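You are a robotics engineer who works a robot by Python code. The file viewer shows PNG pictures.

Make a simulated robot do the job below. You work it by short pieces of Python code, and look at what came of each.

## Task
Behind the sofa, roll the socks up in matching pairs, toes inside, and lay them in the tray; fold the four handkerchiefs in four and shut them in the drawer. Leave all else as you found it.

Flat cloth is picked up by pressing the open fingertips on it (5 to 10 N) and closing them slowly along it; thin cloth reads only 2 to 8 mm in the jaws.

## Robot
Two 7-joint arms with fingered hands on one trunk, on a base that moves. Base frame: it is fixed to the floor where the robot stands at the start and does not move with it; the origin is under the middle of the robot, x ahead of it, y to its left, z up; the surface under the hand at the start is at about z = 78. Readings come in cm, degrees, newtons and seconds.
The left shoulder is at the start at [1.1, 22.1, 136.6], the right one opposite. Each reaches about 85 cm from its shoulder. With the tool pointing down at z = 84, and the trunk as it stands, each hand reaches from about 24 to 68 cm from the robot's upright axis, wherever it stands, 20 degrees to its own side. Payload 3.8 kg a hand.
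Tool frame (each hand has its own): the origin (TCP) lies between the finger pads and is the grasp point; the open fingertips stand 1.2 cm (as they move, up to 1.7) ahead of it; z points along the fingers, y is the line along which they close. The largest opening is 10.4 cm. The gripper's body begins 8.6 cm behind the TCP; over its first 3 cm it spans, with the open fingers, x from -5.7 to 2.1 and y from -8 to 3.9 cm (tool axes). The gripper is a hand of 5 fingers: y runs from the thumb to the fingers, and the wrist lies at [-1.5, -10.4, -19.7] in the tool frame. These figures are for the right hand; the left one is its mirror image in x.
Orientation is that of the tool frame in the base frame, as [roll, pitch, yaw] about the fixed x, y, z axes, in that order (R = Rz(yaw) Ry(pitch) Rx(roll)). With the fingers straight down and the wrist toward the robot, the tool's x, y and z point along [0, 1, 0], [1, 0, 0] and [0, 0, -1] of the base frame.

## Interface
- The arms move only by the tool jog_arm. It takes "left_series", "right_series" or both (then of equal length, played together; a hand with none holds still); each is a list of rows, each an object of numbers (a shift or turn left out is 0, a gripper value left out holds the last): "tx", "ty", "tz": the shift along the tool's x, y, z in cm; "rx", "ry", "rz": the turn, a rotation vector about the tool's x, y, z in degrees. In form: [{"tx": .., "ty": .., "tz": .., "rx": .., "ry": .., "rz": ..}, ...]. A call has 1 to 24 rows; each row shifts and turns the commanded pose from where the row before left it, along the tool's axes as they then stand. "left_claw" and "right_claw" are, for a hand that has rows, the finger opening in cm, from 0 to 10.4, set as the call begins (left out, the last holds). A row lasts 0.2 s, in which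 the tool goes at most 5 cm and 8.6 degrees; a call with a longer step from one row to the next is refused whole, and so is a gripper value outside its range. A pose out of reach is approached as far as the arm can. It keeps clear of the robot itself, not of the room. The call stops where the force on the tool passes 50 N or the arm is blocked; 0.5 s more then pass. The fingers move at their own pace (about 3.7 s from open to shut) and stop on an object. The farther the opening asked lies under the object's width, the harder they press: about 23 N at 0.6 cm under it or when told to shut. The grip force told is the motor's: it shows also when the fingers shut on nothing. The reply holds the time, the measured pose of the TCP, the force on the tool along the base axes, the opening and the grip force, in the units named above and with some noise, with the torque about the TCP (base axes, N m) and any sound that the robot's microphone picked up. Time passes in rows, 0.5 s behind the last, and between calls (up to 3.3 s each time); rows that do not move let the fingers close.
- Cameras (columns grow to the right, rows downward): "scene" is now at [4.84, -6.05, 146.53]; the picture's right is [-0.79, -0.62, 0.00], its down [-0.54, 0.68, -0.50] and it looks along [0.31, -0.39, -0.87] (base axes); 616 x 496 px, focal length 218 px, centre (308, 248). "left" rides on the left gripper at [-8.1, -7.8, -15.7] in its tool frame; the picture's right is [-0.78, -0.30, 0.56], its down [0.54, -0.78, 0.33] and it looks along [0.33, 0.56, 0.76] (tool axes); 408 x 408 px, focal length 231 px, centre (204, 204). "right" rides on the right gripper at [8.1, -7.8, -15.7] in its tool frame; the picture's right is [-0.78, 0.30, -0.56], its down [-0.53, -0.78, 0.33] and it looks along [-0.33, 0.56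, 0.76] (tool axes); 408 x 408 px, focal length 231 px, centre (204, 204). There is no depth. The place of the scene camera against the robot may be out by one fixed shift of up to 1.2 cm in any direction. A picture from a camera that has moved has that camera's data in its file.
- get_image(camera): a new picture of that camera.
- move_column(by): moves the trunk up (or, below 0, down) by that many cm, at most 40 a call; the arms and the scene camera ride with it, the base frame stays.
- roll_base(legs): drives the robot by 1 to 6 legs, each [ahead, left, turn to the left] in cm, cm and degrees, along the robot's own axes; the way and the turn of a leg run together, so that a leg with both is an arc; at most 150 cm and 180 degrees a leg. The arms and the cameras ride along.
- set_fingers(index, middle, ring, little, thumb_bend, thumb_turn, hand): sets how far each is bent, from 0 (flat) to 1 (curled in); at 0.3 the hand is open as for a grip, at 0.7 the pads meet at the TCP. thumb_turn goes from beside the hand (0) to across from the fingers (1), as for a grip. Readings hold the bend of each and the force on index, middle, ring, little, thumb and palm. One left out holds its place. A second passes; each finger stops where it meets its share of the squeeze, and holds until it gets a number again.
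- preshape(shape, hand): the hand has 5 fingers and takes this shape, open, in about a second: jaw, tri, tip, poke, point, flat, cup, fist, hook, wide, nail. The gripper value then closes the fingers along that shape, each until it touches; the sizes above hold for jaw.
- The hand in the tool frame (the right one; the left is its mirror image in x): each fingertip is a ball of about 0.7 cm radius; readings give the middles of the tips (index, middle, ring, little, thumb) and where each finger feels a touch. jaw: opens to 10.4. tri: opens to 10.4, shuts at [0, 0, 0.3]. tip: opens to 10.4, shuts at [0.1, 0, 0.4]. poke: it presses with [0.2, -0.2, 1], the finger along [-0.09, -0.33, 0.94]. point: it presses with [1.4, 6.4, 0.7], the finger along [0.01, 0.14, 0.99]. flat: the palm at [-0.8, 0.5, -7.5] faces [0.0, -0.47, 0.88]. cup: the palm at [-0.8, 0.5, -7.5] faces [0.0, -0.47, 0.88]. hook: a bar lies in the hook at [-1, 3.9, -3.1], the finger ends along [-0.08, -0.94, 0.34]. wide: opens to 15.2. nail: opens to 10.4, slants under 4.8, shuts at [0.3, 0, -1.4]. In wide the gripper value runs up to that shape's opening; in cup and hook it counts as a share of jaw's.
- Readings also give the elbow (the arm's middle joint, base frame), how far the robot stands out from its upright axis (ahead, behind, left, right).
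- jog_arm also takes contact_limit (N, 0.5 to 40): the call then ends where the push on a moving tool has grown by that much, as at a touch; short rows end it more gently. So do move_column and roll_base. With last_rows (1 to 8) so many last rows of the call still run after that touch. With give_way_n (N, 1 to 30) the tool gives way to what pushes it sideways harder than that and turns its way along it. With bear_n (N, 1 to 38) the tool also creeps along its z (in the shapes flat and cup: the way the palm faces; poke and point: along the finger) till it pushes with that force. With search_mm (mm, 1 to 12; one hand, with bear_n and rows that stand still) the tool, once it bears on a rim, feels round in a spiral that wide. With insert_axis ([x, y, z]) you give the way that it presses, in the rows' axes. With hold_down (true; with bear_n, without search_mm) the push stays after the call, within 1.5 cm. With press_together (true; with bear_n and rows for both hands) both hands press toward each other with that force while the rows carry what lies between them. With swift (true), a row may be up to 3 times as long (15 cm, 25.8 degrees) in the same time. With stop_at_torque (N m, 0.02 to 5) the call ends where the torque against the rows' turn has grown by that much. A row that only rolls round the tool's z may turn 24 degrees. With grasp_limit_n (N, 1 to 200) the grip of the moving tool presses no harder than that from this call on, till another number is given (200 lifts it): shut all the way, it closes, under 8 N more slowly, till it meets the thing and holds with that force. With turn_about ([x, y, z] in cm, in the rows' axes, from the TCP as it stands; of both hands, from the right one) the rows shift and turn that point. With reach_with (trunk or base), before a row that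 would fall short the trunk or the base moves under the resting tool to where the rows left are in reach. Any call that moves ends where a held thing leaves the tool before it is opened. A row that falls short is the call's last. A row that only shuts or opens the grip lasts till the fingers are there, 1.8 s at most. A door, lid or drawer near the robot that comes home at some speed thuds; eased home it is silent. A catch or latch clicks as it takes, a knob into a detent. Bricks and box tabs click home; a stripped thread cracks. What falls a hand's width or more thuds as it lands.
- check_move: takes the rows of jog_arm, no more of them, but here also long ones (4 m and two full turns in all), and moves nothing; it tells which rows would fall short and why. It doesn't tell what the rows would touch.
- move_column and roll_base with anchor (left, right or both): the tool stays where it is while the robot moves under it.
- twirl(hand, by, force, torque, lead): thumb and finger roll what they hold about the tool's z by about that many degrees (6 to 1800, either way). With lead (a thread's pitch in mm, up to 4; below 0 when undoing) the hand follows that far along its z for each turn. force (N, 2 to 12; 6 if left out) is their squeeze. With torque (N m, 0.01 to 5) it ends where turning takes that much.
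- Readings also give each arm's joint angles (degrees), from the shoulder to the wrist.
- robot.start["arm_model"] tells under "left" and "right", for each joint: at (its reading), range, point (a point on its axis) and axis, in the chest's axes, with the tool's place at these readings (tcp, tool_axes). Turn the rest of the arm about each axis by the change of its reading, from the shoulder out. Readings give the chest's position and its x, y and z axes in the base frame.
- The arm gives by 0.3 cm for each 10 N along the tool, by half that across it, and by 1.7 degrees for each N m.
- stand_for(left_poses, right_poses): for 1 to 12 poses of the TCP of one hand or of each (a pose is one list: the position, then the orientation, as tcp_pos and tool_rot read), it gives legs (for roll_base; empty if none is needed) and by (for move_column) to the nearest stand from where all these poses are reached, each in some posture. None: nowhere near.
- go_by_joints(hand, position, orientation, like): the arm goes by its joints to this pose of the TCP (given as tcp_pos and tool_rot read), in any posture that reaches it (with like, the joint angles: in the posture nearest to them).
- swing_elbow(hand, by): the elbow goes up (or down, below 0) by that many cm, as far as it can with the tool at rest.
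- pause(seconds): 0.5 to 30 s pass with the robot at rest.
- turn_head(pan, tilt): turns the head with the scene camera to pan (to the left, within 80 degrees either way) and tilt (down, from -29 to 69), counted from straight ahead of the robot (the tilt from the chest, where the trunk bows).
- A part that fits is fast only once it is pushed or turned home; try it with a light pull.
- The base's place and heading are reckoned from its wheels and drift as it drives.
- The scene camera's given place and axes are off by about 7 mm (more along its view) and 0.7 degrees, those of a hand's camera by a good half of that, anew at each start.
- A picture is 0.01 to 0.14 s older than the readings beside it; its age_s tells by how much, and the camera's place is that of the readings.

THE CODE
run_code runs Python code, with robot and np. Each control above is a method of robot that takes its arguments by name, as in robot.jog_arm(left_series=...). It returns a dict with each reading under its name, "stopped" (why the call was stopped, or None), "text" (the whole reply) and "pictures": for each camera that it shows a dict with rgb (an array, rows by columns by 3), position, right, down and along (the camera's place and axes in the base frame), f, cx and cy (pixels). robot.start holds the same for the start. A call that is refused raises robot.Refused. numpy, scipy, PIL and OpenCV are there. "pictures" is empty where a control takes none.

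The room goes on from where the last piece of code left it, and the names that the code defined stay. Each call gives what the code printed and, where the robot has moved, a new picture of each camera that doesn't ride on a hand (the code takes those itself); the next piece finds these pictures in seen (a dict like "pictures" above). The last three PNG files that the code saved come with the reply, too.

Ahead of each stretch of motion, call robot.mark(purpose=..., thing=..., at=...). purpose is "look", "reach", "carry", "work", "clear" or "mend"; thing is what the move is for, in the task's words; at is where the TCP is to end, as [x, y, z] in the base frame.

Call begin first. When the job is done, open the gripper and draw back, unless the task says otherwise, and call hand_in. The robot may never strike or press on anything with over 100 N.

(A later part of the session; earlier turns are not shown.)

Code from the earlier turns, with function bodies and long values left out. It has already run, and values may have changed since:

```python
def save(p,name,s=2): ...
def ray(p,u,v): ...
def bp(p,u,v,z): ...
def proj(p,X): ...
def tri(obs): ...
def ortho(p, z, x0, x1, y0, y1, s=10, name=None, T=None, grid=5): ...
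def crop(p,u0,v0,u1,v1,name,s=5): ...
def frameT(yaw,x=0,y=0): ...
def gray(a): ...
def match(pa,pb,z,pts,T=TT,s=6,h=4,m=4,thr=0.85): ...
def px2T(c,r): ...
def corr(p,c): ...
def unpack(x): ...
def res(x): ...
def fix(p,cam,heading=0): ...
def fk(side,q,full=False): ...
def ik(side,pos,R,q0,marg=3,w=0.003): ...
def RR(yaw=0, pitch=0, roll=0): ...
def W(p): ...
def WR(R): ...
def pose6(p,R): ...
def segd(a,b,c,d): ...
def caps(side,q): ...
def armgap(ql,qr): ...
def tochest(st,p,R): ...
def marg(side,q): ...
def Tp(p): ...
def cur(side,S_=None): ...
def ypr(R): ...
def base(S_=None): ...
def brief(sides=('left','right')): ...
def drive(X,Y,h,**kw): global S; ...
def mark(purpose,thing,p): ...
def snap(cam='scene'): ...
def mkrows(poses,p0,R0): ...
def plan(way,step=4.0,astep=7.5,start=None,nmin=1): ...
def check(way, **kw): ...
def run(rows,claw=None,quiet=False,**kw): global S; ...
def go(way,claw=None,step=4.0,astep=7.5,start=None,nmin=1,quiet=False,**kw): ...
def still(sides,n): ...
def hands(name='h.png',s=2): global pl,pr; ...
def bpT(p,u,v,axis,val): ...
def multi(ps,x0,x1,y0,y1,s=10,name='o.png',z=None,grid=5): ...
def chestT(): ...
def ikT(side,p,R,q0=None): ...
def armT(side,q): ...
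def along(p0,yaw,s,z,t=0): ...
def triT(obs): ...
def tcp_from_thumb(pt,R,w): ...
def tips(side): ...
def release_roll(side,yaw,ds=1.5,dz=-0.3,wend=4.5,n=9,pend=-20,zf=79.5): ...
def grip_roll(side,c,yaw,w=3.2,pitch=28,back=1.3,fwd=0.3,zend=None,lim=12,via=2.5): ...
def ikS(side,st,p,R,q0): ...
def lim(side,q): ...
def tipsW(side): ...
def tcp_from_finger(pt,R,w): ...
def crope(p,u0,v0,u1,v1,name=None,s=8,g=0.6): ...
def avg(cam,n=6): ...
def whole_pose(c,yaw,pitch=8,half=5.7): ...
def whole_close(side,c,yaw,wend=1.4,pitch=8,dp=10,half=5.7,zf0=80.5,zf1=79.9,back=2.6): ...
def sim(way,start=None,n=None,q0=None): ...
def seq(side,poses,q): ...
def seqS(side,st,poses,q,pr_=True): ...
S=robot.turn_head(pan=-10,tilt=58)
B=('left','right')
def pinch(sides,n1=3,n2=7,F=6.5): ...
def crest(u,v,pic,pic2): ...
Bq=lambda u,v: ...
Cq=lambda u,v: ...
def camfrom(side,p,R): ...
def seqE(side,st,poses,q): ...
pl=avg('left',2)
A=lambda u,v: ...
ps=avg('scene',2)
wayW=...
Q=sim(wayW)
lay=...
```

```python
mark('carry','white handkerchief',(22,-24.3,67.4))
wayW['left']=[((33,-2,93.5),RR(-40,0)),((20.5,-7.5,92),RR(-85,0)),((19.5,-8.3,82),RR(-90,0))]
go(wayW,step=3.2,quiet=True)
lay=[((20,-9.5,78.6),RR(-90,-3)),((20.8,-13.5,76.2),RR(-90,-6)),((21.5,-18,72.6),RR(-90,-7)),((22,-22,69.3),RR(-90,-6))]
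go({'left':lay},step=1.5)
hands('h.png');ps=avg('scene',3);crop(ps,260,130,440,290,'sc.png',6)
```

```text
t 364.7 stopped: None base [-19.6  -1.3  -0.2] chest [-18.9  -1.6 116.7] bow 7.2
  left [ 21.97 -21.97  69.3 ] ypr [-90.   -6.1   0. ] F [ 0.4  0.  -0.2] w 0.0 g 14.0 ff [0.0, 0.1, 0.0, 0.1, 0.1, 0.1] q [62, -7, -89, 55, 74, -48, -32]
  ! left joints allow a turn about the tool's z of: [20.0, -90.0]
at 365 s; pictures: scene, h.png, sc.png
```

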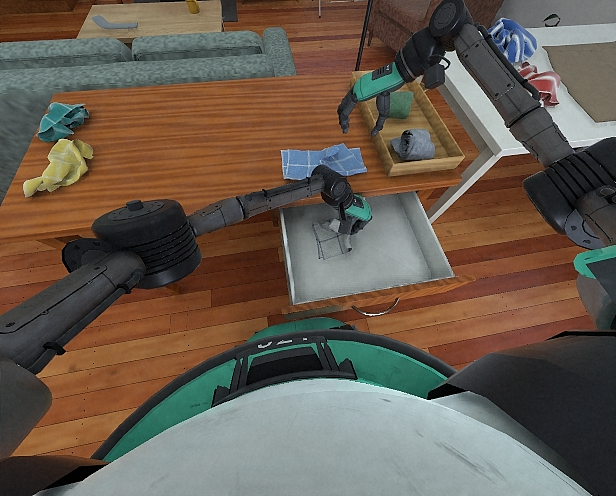

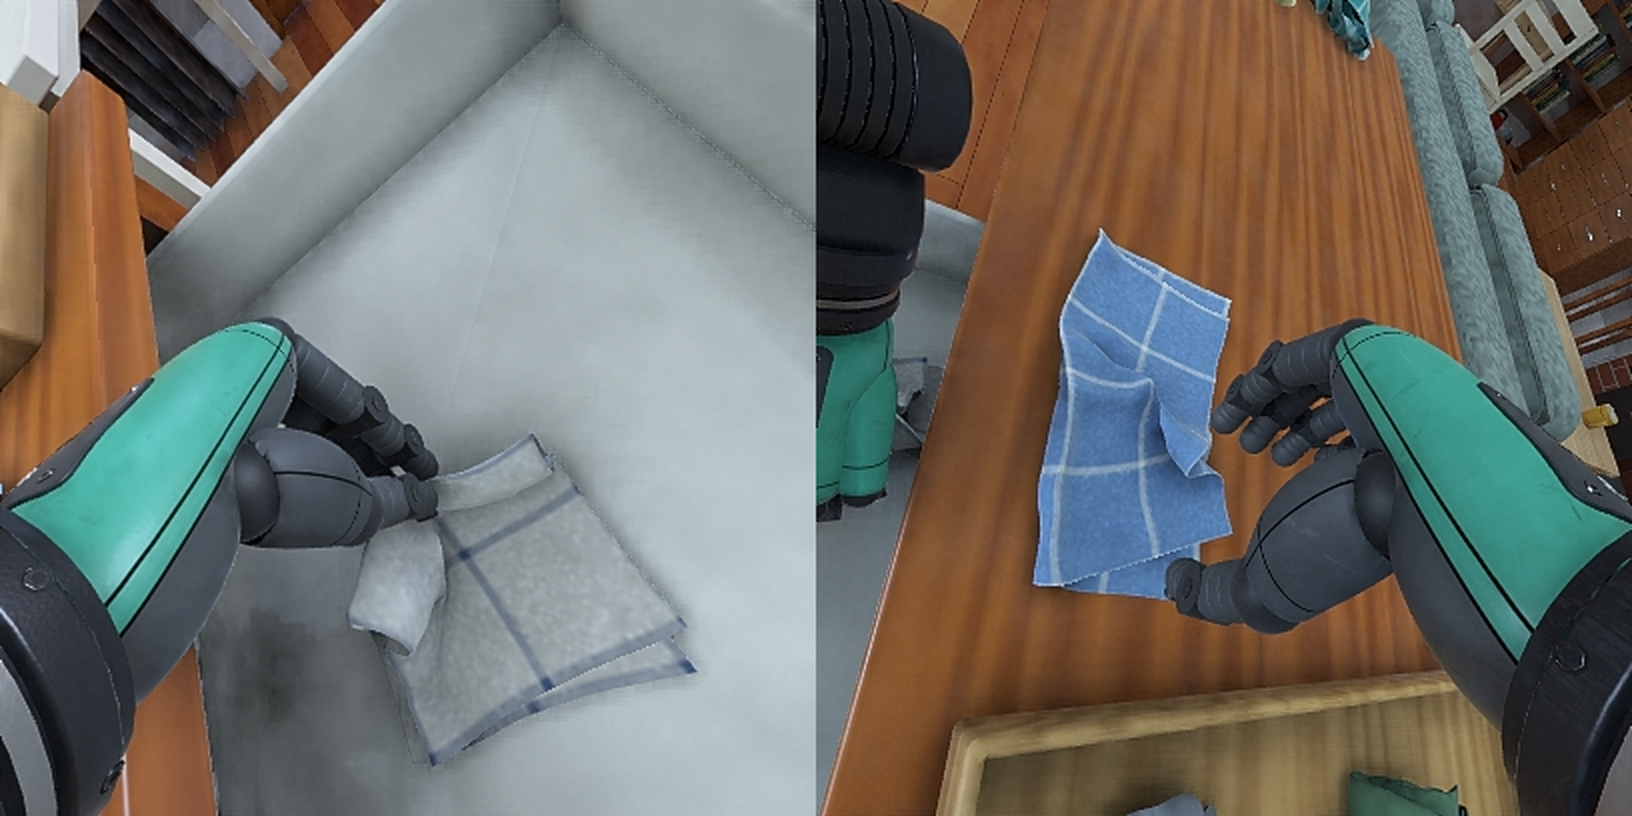

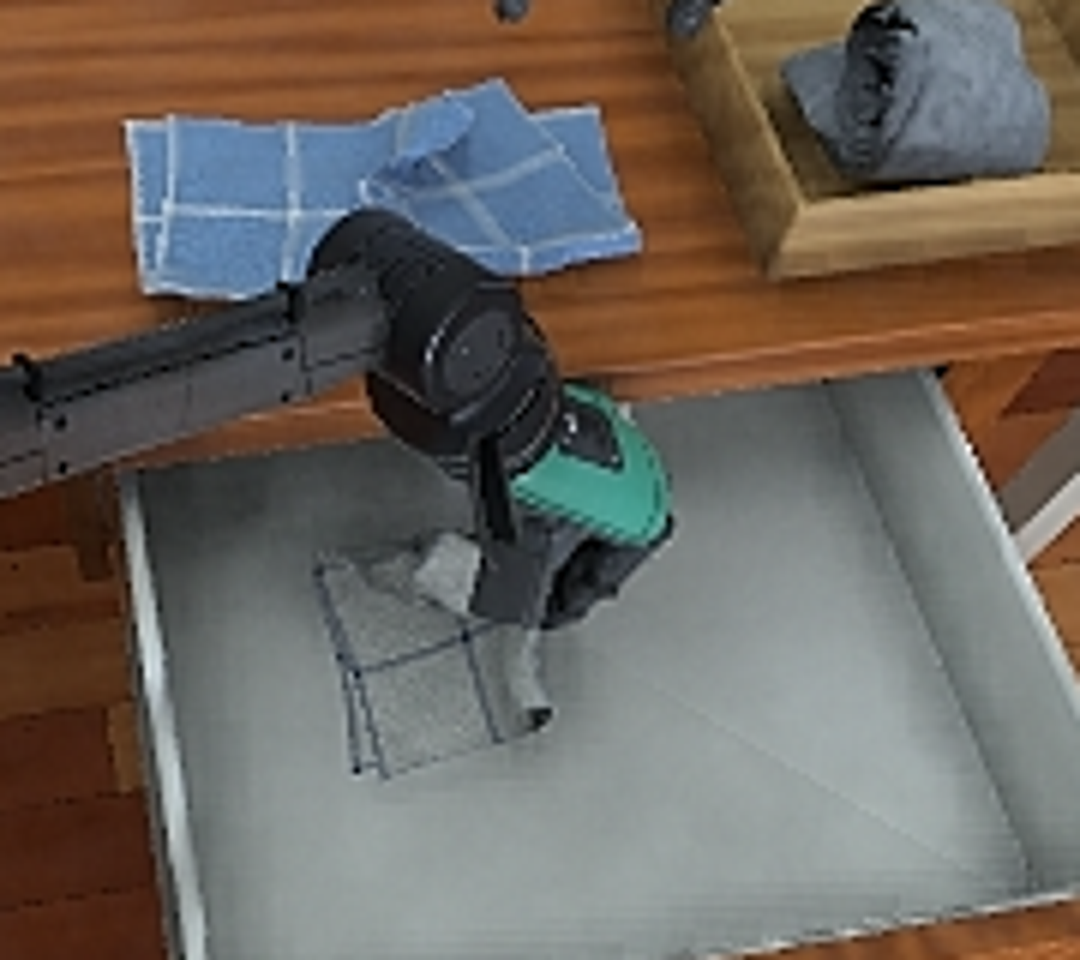

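```python
print(bpT(pl,563/2,25/2,1,-43.3).round(1),bpT(pl,563/2,25/2,0,3.2).round(1))
print(triT([(pl,696/2,671/2),(ps,260+355/6,130+772/6)]),triT([(pl,686/2,624/2),(ps,260+385/6,130+780/6)]),triT([(pl,433/2,764/2),(ps,260+316/6,130+566/6)]))
print(triT([(pl,465/2,555/2),(ps,260+465/6,130+636/6)]),triT([(pl,408/2,652/2),(ps,260+413/6,130+580/6)]))
crop(pl,150,190,370,400,'a.png',5)
```

```text
[  3.7 -43.3  64.5] [  3.2 -44.7  63.4]
(array([ 16.37, -11.93,  63.14]), np.float64(1.1)) (array([ 15.8 , -13.43,  62.78]), np.float64(1.1)) (array([ 28.01, -12.07,  64.55]), np.float64(1.0))
(array([ 24.15, -19.98,  61.06]), np.float64(0.4)) (array([ 24.16, -16.21,  69.07]), np.float64(5.3))
at 365 s; pictures: a.png
```

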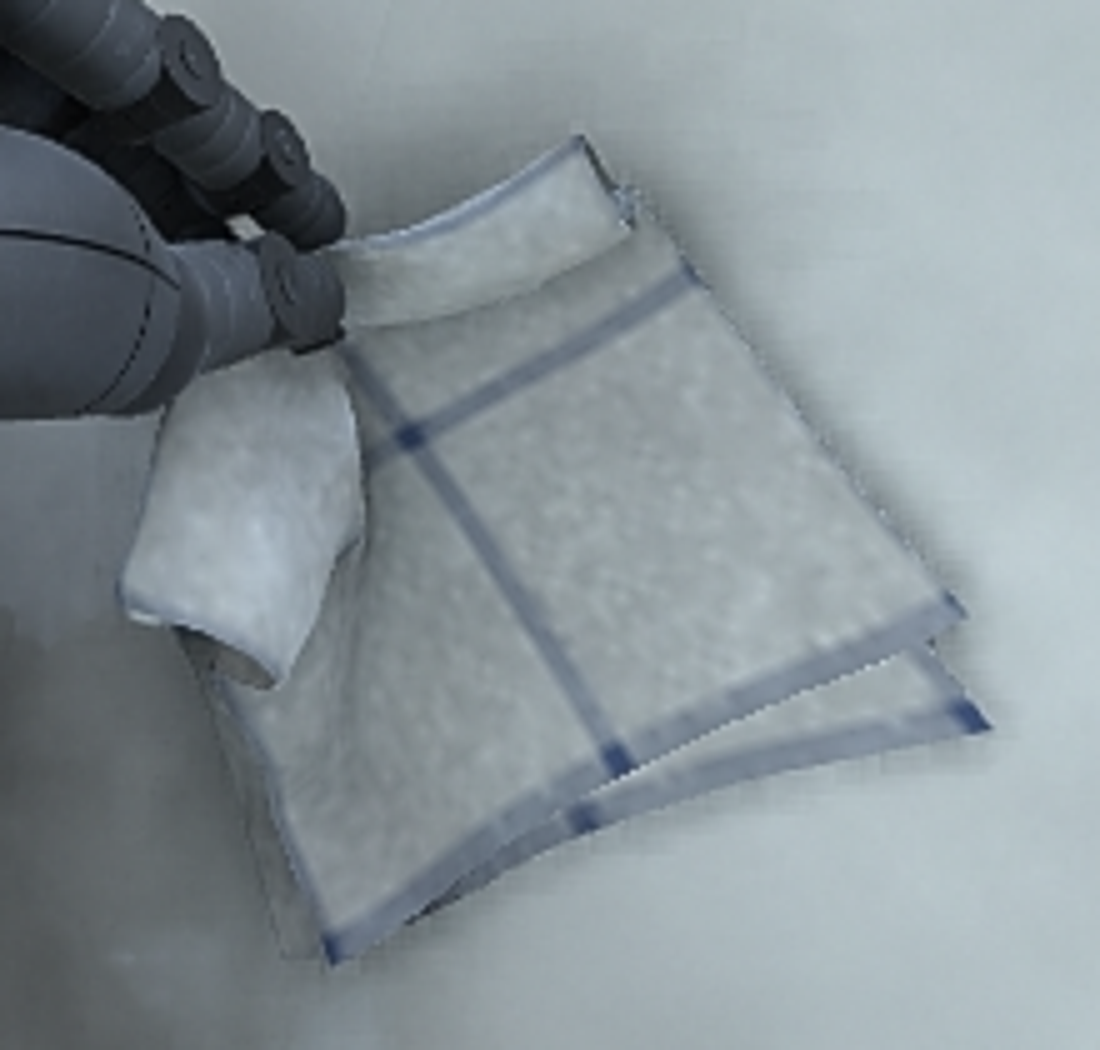

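```python
for y_,pt in ((-25,0),(-26,5),(-26.5,10),(-27.5,12)):
    seq('left',[((22,y_,66.2),RR(-90,pt))],np.array(S['left_joint angles']))
r=robot.check_move(left_series=mkrows([(np.array([22,-26.3,66.2]),RR(-90,9)),(np.array([21.5,-27.3,68]),RR(-90,10))],*cur('left')));print(r['text'][:300])
```

```text
left [ 22.  -25.   66.2] [-90.  -0.   0.] e 0.0 [ 57 -14 -85  41  80 -41 -46] 9j2 elbow [ 6. 10. 99.]
  left [ 22.  -26.   66.2] [-90.   5.   0.] e 0.0 [ 54 -14 -82  40  83 -38 -53] 9j2 elbow [ 6. 11. 98.]
  left [ 22.  -26.5  66.2] [-90.  10.   0.] e 0.01 [ 52 -13 -78  40  87 -37 -61] 10j2 elbow [ 5. 11. 97.]
  left [ 22.  -27.5  66.2] [-90.  12.   0.] e 0.01 [ 51 -15 -75  36  89 -36 -67] 8j2 elbow [ 5. 10. 97.]
every row is in reach
left fingertips at the last pose, as now bent (base frame): [[10.0, -33.4, 67.7], [11.9, -33.7, 67.6], [13.6, -33.7, 68.1], [15.0, -34.4, 69.3], [11.1, -32.4, 67.4]]
at 365 s; pictures: scene
```

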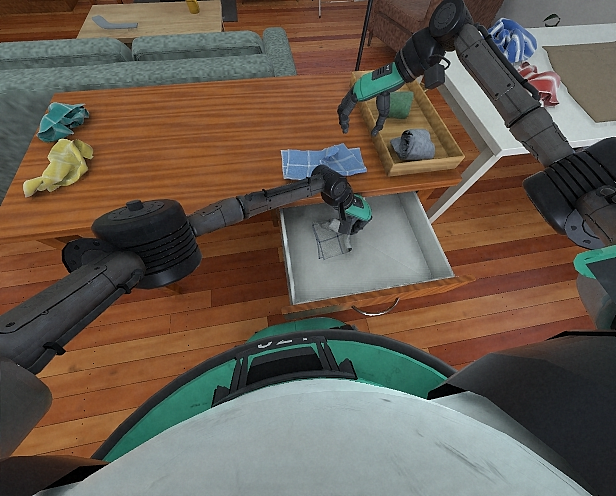

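```python
go({'left':[((22,-24,67.5),RR(-90,-2)),((22,-25.2,66.2),RR(-90,1))]},step=1.0,contact_limit=6)
pl=snap('left');crop(pl,150,190,370,400,'b.png',4)
mark('clear','white handkerchief',(21,-26,72))
go({'left':[((22,-26.2,66.4),RR(-90,3)),((21.9,-26.8,67.0),RR(-90,5))]},claw={'left':2.4},nmin=7,quiet=True)
go({'left':[((21,-26,72),RR(-90,3))]},step=2)
pl=avg('left',2);ps=avg('scene',3);crop(pl,150,190,400,408,'a.png',4);crop(ps,260,130,440,290,'sc.png',6)
```

```text
t 367.2 stopped: None base [-19.6  -1.3  -0.2] chest [-18.9  -1.5 116.7] bow 7.1
  left [ 22.05 -25.24  66.3 ] ypr [-90.    1.2   0. ] F [-0.2  0.2  0.3] w 0.0 g 14.0 ff [0.0, 0.1, 0.0, 0.1, 0.0, 0.0] q [56, -14, -84, 41, 80, -40, -48]
  ! left joints allow a turn about the tool's z of: [10.0, -10.0]
t 370.2 stopped: None base [-19.6  -1.3  -0.2] chest [-18.9  -1.5 116.7] bow 7.1
  left [ 20.99 -26.03  71.92] ypr [-89.9   3.4   0.2] F [-0.2 -0.2 -0.3] w 2.43 g 0.2 ff [0.0, 0.0, 0.1, 0.0, 0.0, 0.1] q [61, -7, -87, 58, 76, -42, -33]
  ! left joints allow a turn about the tool's z of: [20.0, -80.0]
at 370 s; pictures: scene, b.png, a.png, sc.png
```

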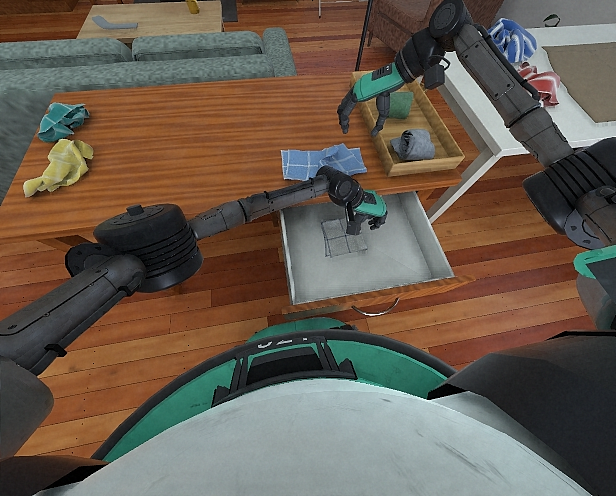

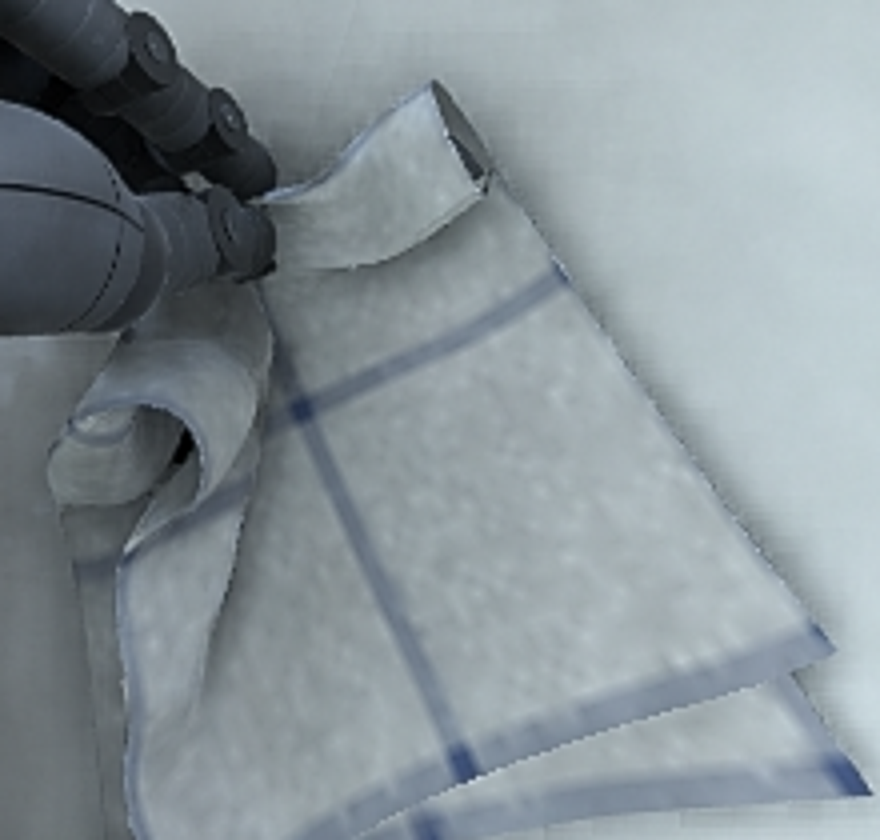

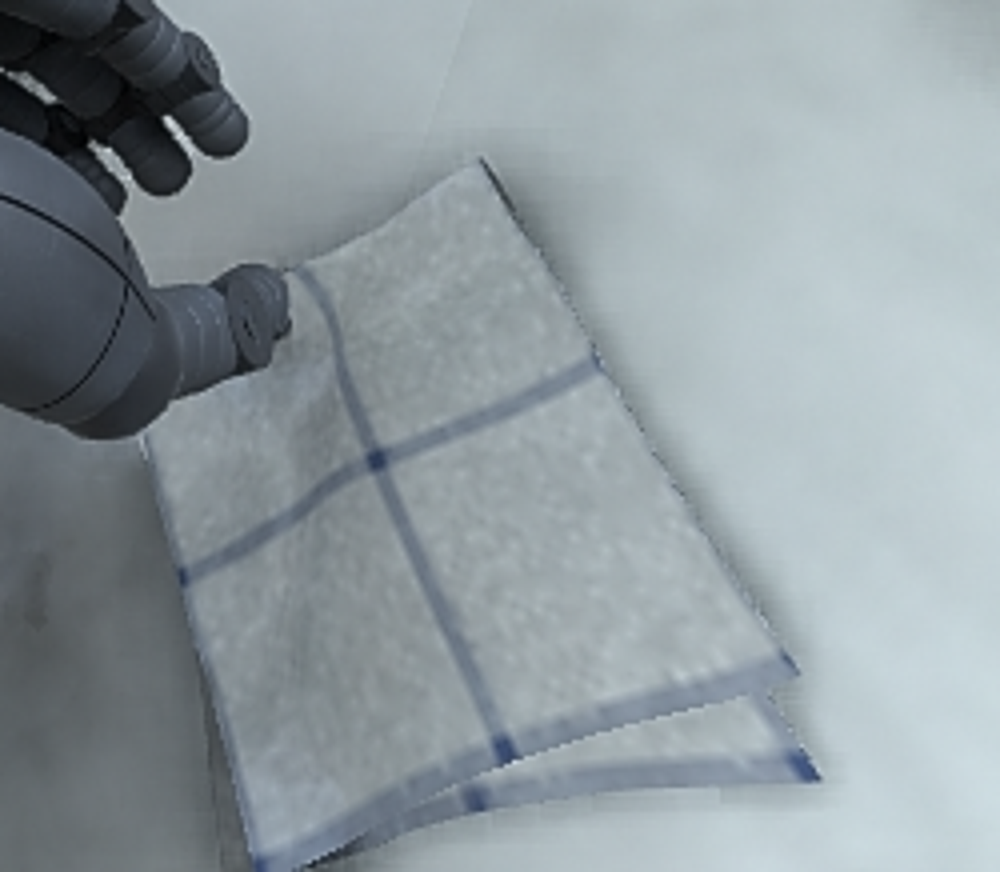

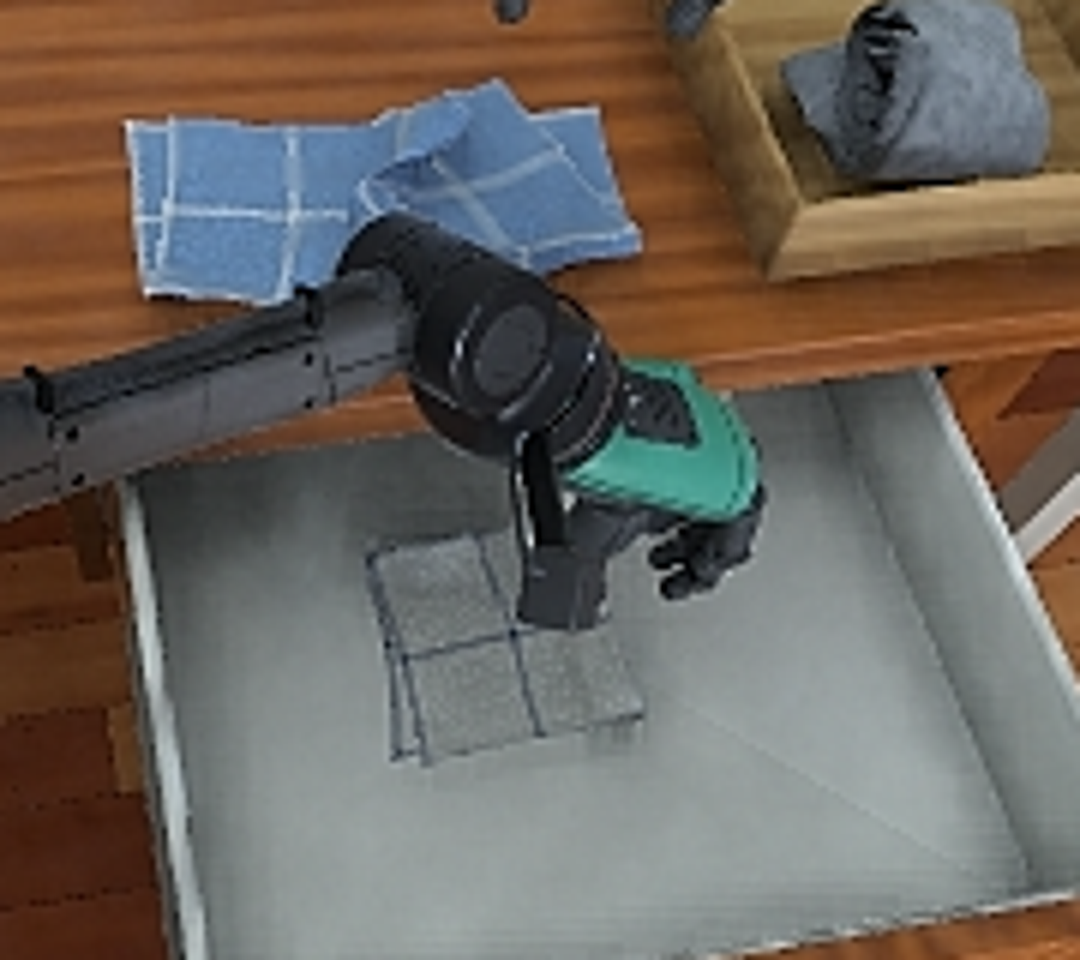

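```python
mark('mend','blue handkerchief',(36,-6,86))
go({'left':[((20,-22,81),RR(-80,2)),((26,-11,87),RR(-50,0)),((35,-4,87),RR(-26,0))],'right':[((39,-26,89),RR(62,0)),((38,-28,88),RR(45,0)),((36,-29,87),RR(28,0))]})
pl=avg('left',4);pr=avg('right',4);ps=avg('scene',4)
multi([pl,pr],28,52,-34,0,s=22,name='o.png',z=78.5);crop(pl,190,40,408,260,'a.png',5);crop(pr,0,60,220,280,'b.png',5)
```

```text
t 372.7 stopped: None base [-19.6  -1.3  -0.2] chest [-18.9  -1.5 116.7] bow 7.2
  left [35.08 -4.   87.23] ypr [-25.9  -0.4   0. ] F [-0.1 -0.3 -0.4] w 2.43 g 0.1 ff [0.0, 0.0, 0.1, 0.0, 0.0, 0.0] q [72, 26, -75, 95, 44, -67, 44]
  right [ 35.98 -28.99  86.97] ypr [27.8  0.2  0. ] F [ 0.6 -0.7 -0.1] w 5.65 g 0.1 ff [0.1, 0.0, 0.0, 0.1, 0.0, 0.0] q [46, 60, -41, 99, 68, -58, 0]
  ! left joints allow a turn about the tool's z of: [110.0, -120.0]
  ! right joints allow a turn about the tool's z of: [100.0, -120.0]
at 373 s; pictures: scene, o.png, a.png, b.png
```

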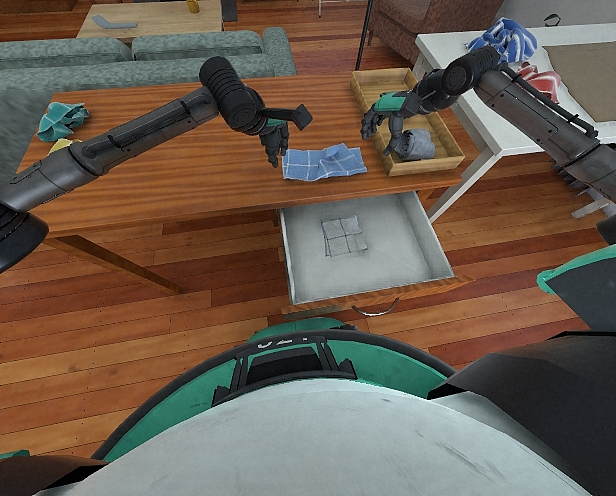

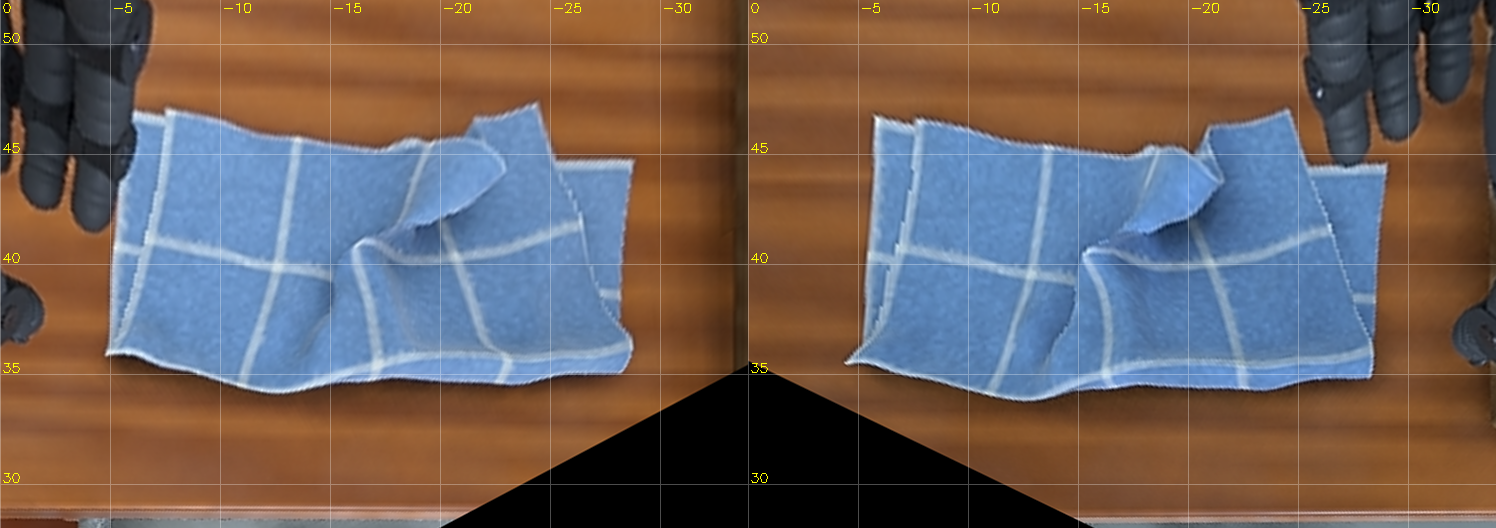

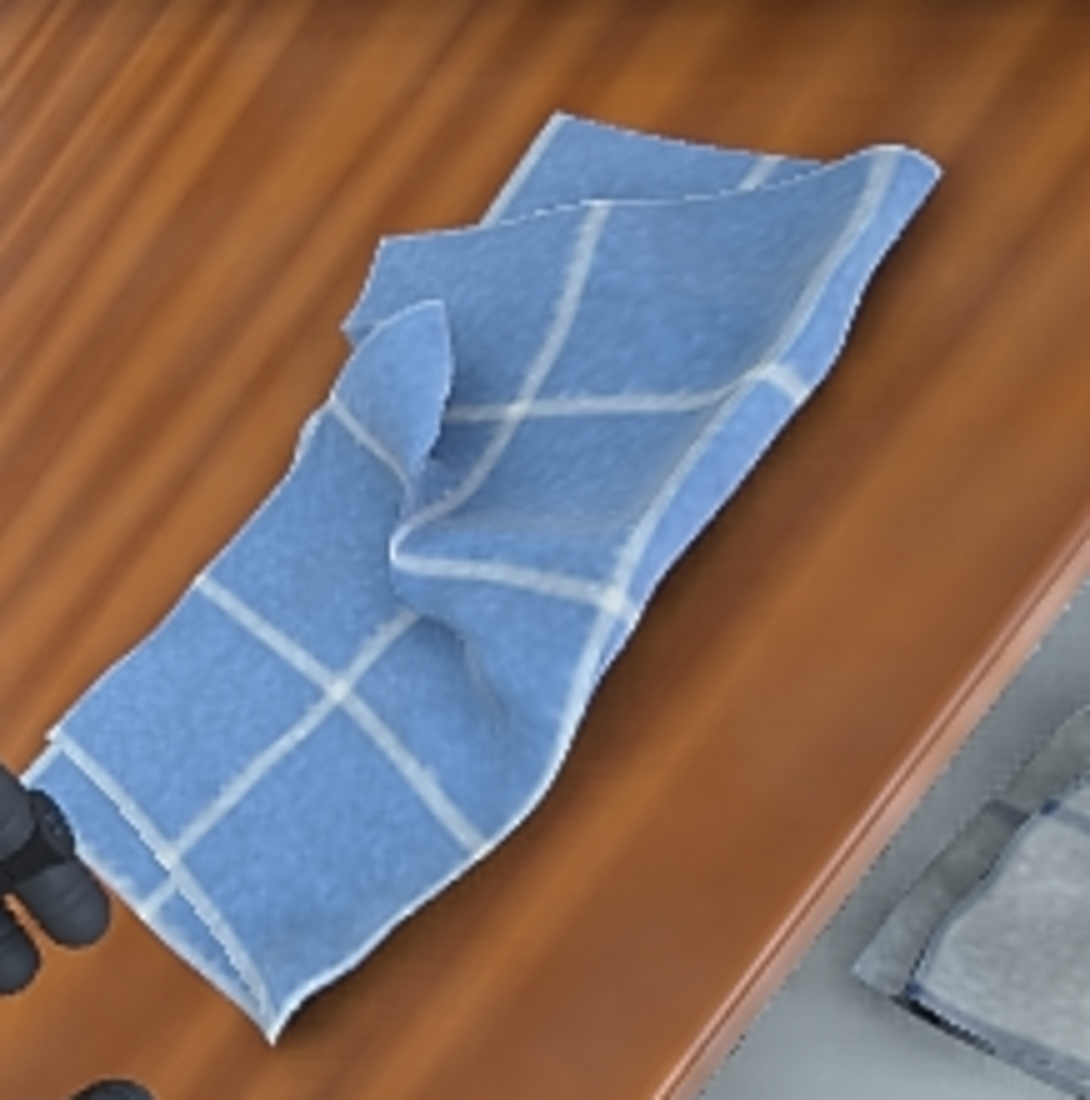

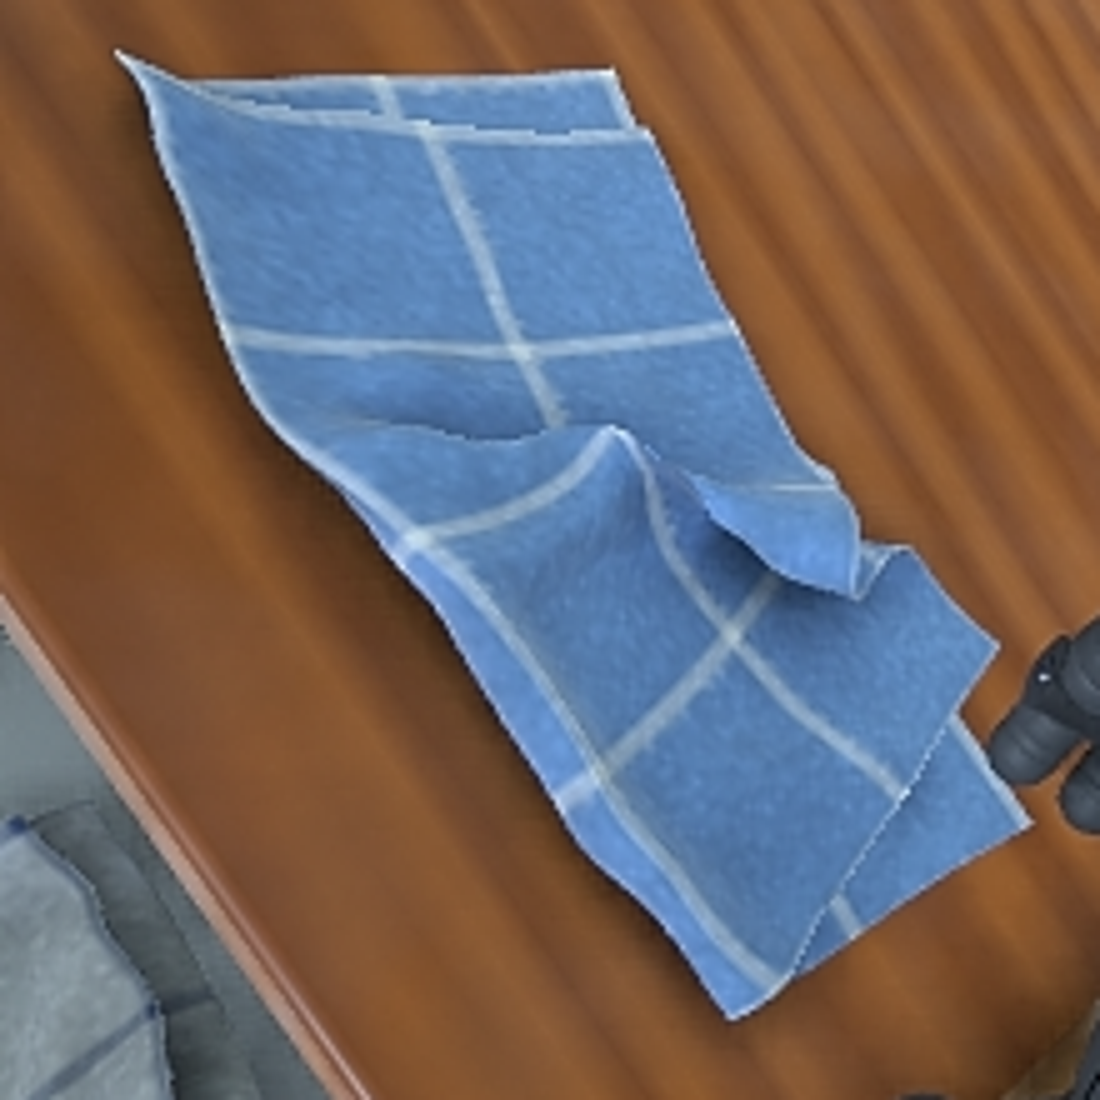

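```python
A=lambda u,v:(pl,190+u/5,40+v/5);Bq=lambda u,v:(pr,u/5,60+v/5)
for nm,a_,b_ in [('left tip',(272,1043),(117,50)),('mid@1/4',(485,853),(228,335)),('centre',(618,605),(418,540)),('mid@3/4',(768,370),(600,775)),('mid@end',(885,150),(783,980)),('edge@3/4',(805,398),(562,808)),('edge@end',(942,172),(732,1018)),('lower corner R',(560,113),(1032,823)),('top corner R',(383,238),(999,648)),('top cross L',(338,690),(522,352)),('top cross R',(515,408),(733,640)),('pleat',(393,552),(612,427))]:
    print(nm,triT([A(*a_),Bq(*b_)]))
```

```text
left tip (array([35.41, -4.9 , 79.18]), np.float64(1.4))
mid@1/4 (array([ 34.3 , -10.96,  78.5 ]), np.float64(1.4))
centre (array([ 34.72, -16.67,  79.57]), np.float64(0.9))
mid@3/4 (array([ 35.16, -22.51,  79.41]), np.float64(0.6))
mid@end (array([ 36.16, -28.22,  78.95]), np.float64(0.4))
edge@3/4 (array([ 34.49, -22.62,  78.54]), np.float64(0.9))
edge@end (array([ 35.01, -28.25,  78.44]), np.float64(0.8))
lower corner R (array([ 44.86, -29.05,  78.15]), np.float64(0.2))
top corner R (array([ 47.43, -24.56,  78.17]), np.float64(0.8))
top cross L (array([ 39.92, -12.66,  78.19]), np.float64(1.1))
top cross R (array([ 40.56, -20.96,  77.96]), np.float64(1.4))
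pleat (array([ 39.79, -15.78,  79.9 ]), np.float64(1.2))
at 373 s; pictures: none, as the robot has not moved
```

```python
mark('mend','blue handkerchief',(38.4,-16.85,79))
go({'left':[((36,4,88),RR(-24,0)),((37,8,88),RR(-24,0))],'right':[((37.5,-21,85.5),RR(70,0)),((38.4,-16.85,82.5),RR(86,0))]},claw={'right':4.6},quiet=True)
go({'right':[((38.4,-16.85,79.8),RR(86,0))]},step=1.5,quiet=True,grasp_limit_n=20)
pinch(['right'],n1=4,n2=10,F=8)
print(S['right_fingertips'])
hands('h0.png')
go({'right':[((38.4,-16.85,82.5),RR(86,0))]},step=1.2,grasp_limit_n=14)
hands('h.png');ps=avg('scene',2);crop(ps,250,110,390,210,'sc.png',7)
```

```text
contact z [np.float64(79.01)]
t 381.3 stopped: None base [-19.6  -1.3  -0.2] chest [-19.   -1.5 116.7] bow 7.1
  right [ 38.6  -16.76  79.11] ypr [86.  -0.2 -0.1] F [ 1.1 -0.8  7.6] w 0.0 g 19.7 ff [0.0, 0.1, 0.1, 0.1, 0.0, 0.1] q [60, 28, -48, 58, 86, -76, -73]
  ! right joints allow a turn about the tool's z of: [200.0, -30.0]
[[0.94, 0.12, 0.46], [-0.96, 0.58, 0.55], [-2.63, 0.03, 0.09], [-4.35, 0.11, -1.22], [-0.06, -0.89, 0.28]]
t 382.4 stopped: None base [-19.6  -1.3  -0.2] chest [-18.9  -1.6 116.7] bow 7.2
  right [ 38.26 -16.97  82.  ] ypr [85.9 -0.3 -0.1] F [ 0.3 -0.1 -0.1] w 0.0 g 14.0 ff [0.0, 0.0, 0.0, 0.0, 0.0, 0.0] q [60, 30, -47, 63, 86, -78, -69]
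  ! right joints allow a turn about the tool's z of: [210.0, -40.0]
at 382 s; pictures: scene, h0.png, h.png, sc.png
```

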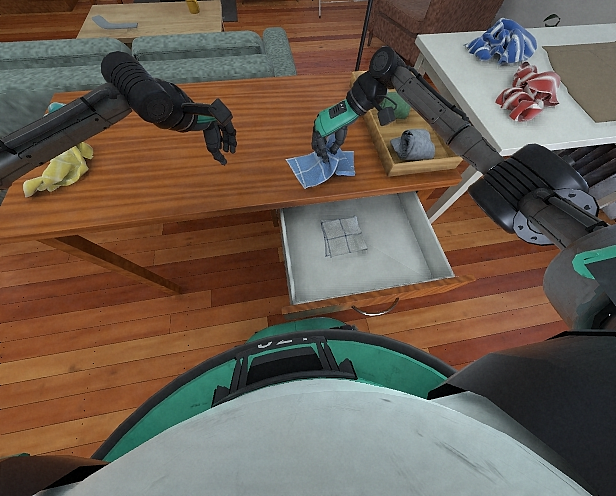

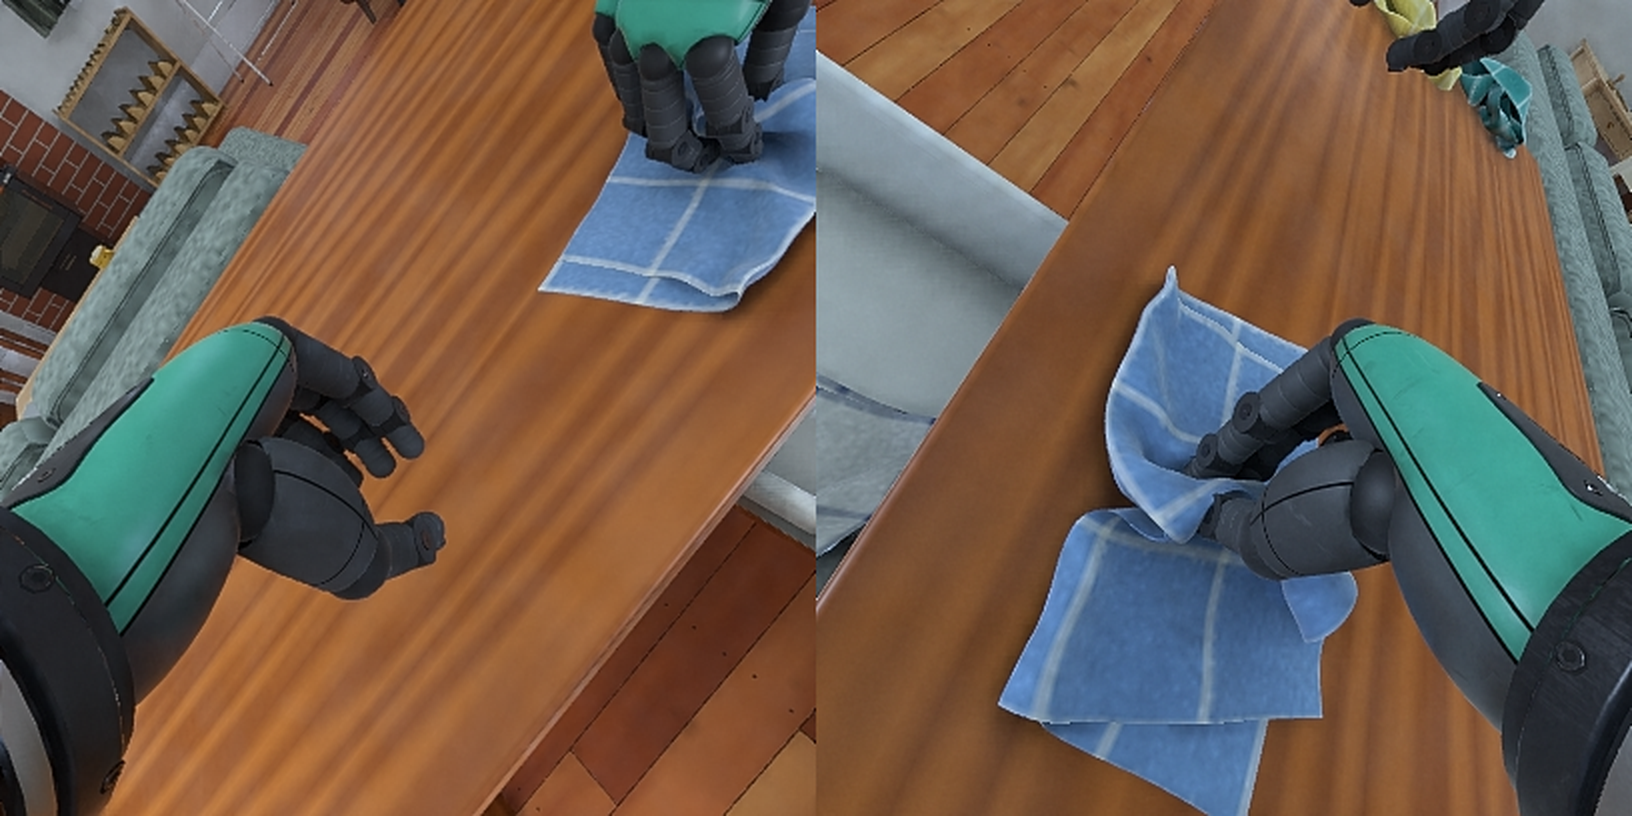

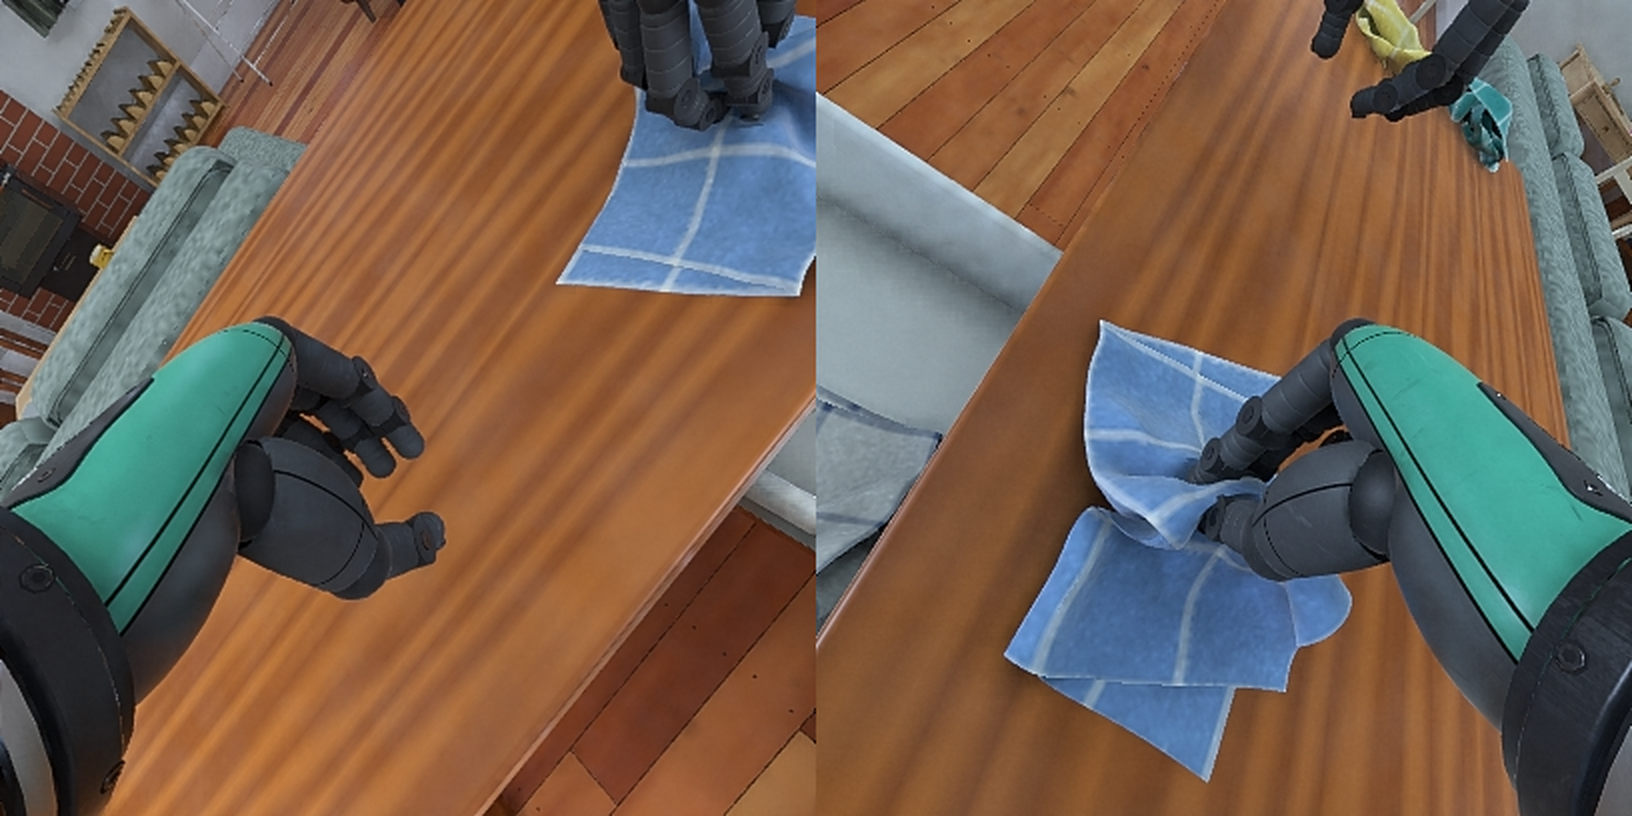

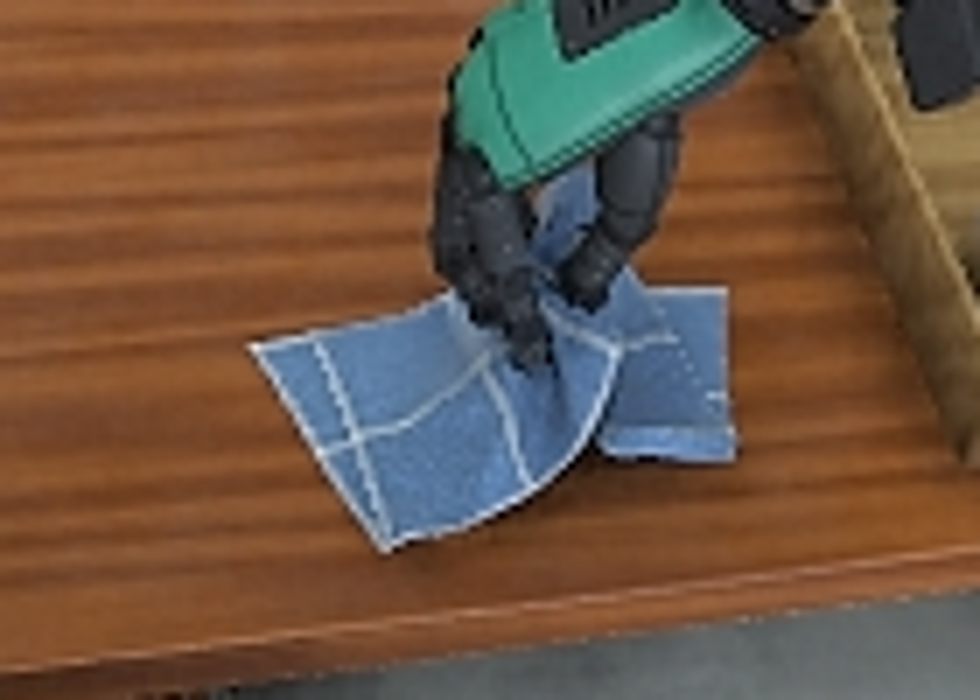

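```python
mark('work','blue handkerchief',(37,-18,93))
go({'right':[((37,-18,93),RR(88,0))]},step=2)
hands('h.png');ps=avg('scene',3);crop(ps,270,80,380,200,'sc.png',8)
```

```text
t 384.0 stopped: None base [-19.6  -1.3  -0.2] chest [-18.9  -1.6 116.7] bow 7.1
  right [ 37.03 -18.02  93.04] ypr [87.8  0.3  0.2] F [ 0.1 -0.3 -0.2] w 0.0 g 14.3 ff [0.0, 0.0, 0.1, 0.1, 0.0, 0.0] q [66, 34, -43, 73, 90, -89, -61]
  ! right joints allow a turn about the tool's z of: [240.0, -60.0]
at 385 s; pictures: scene, h.png, sc.png
```

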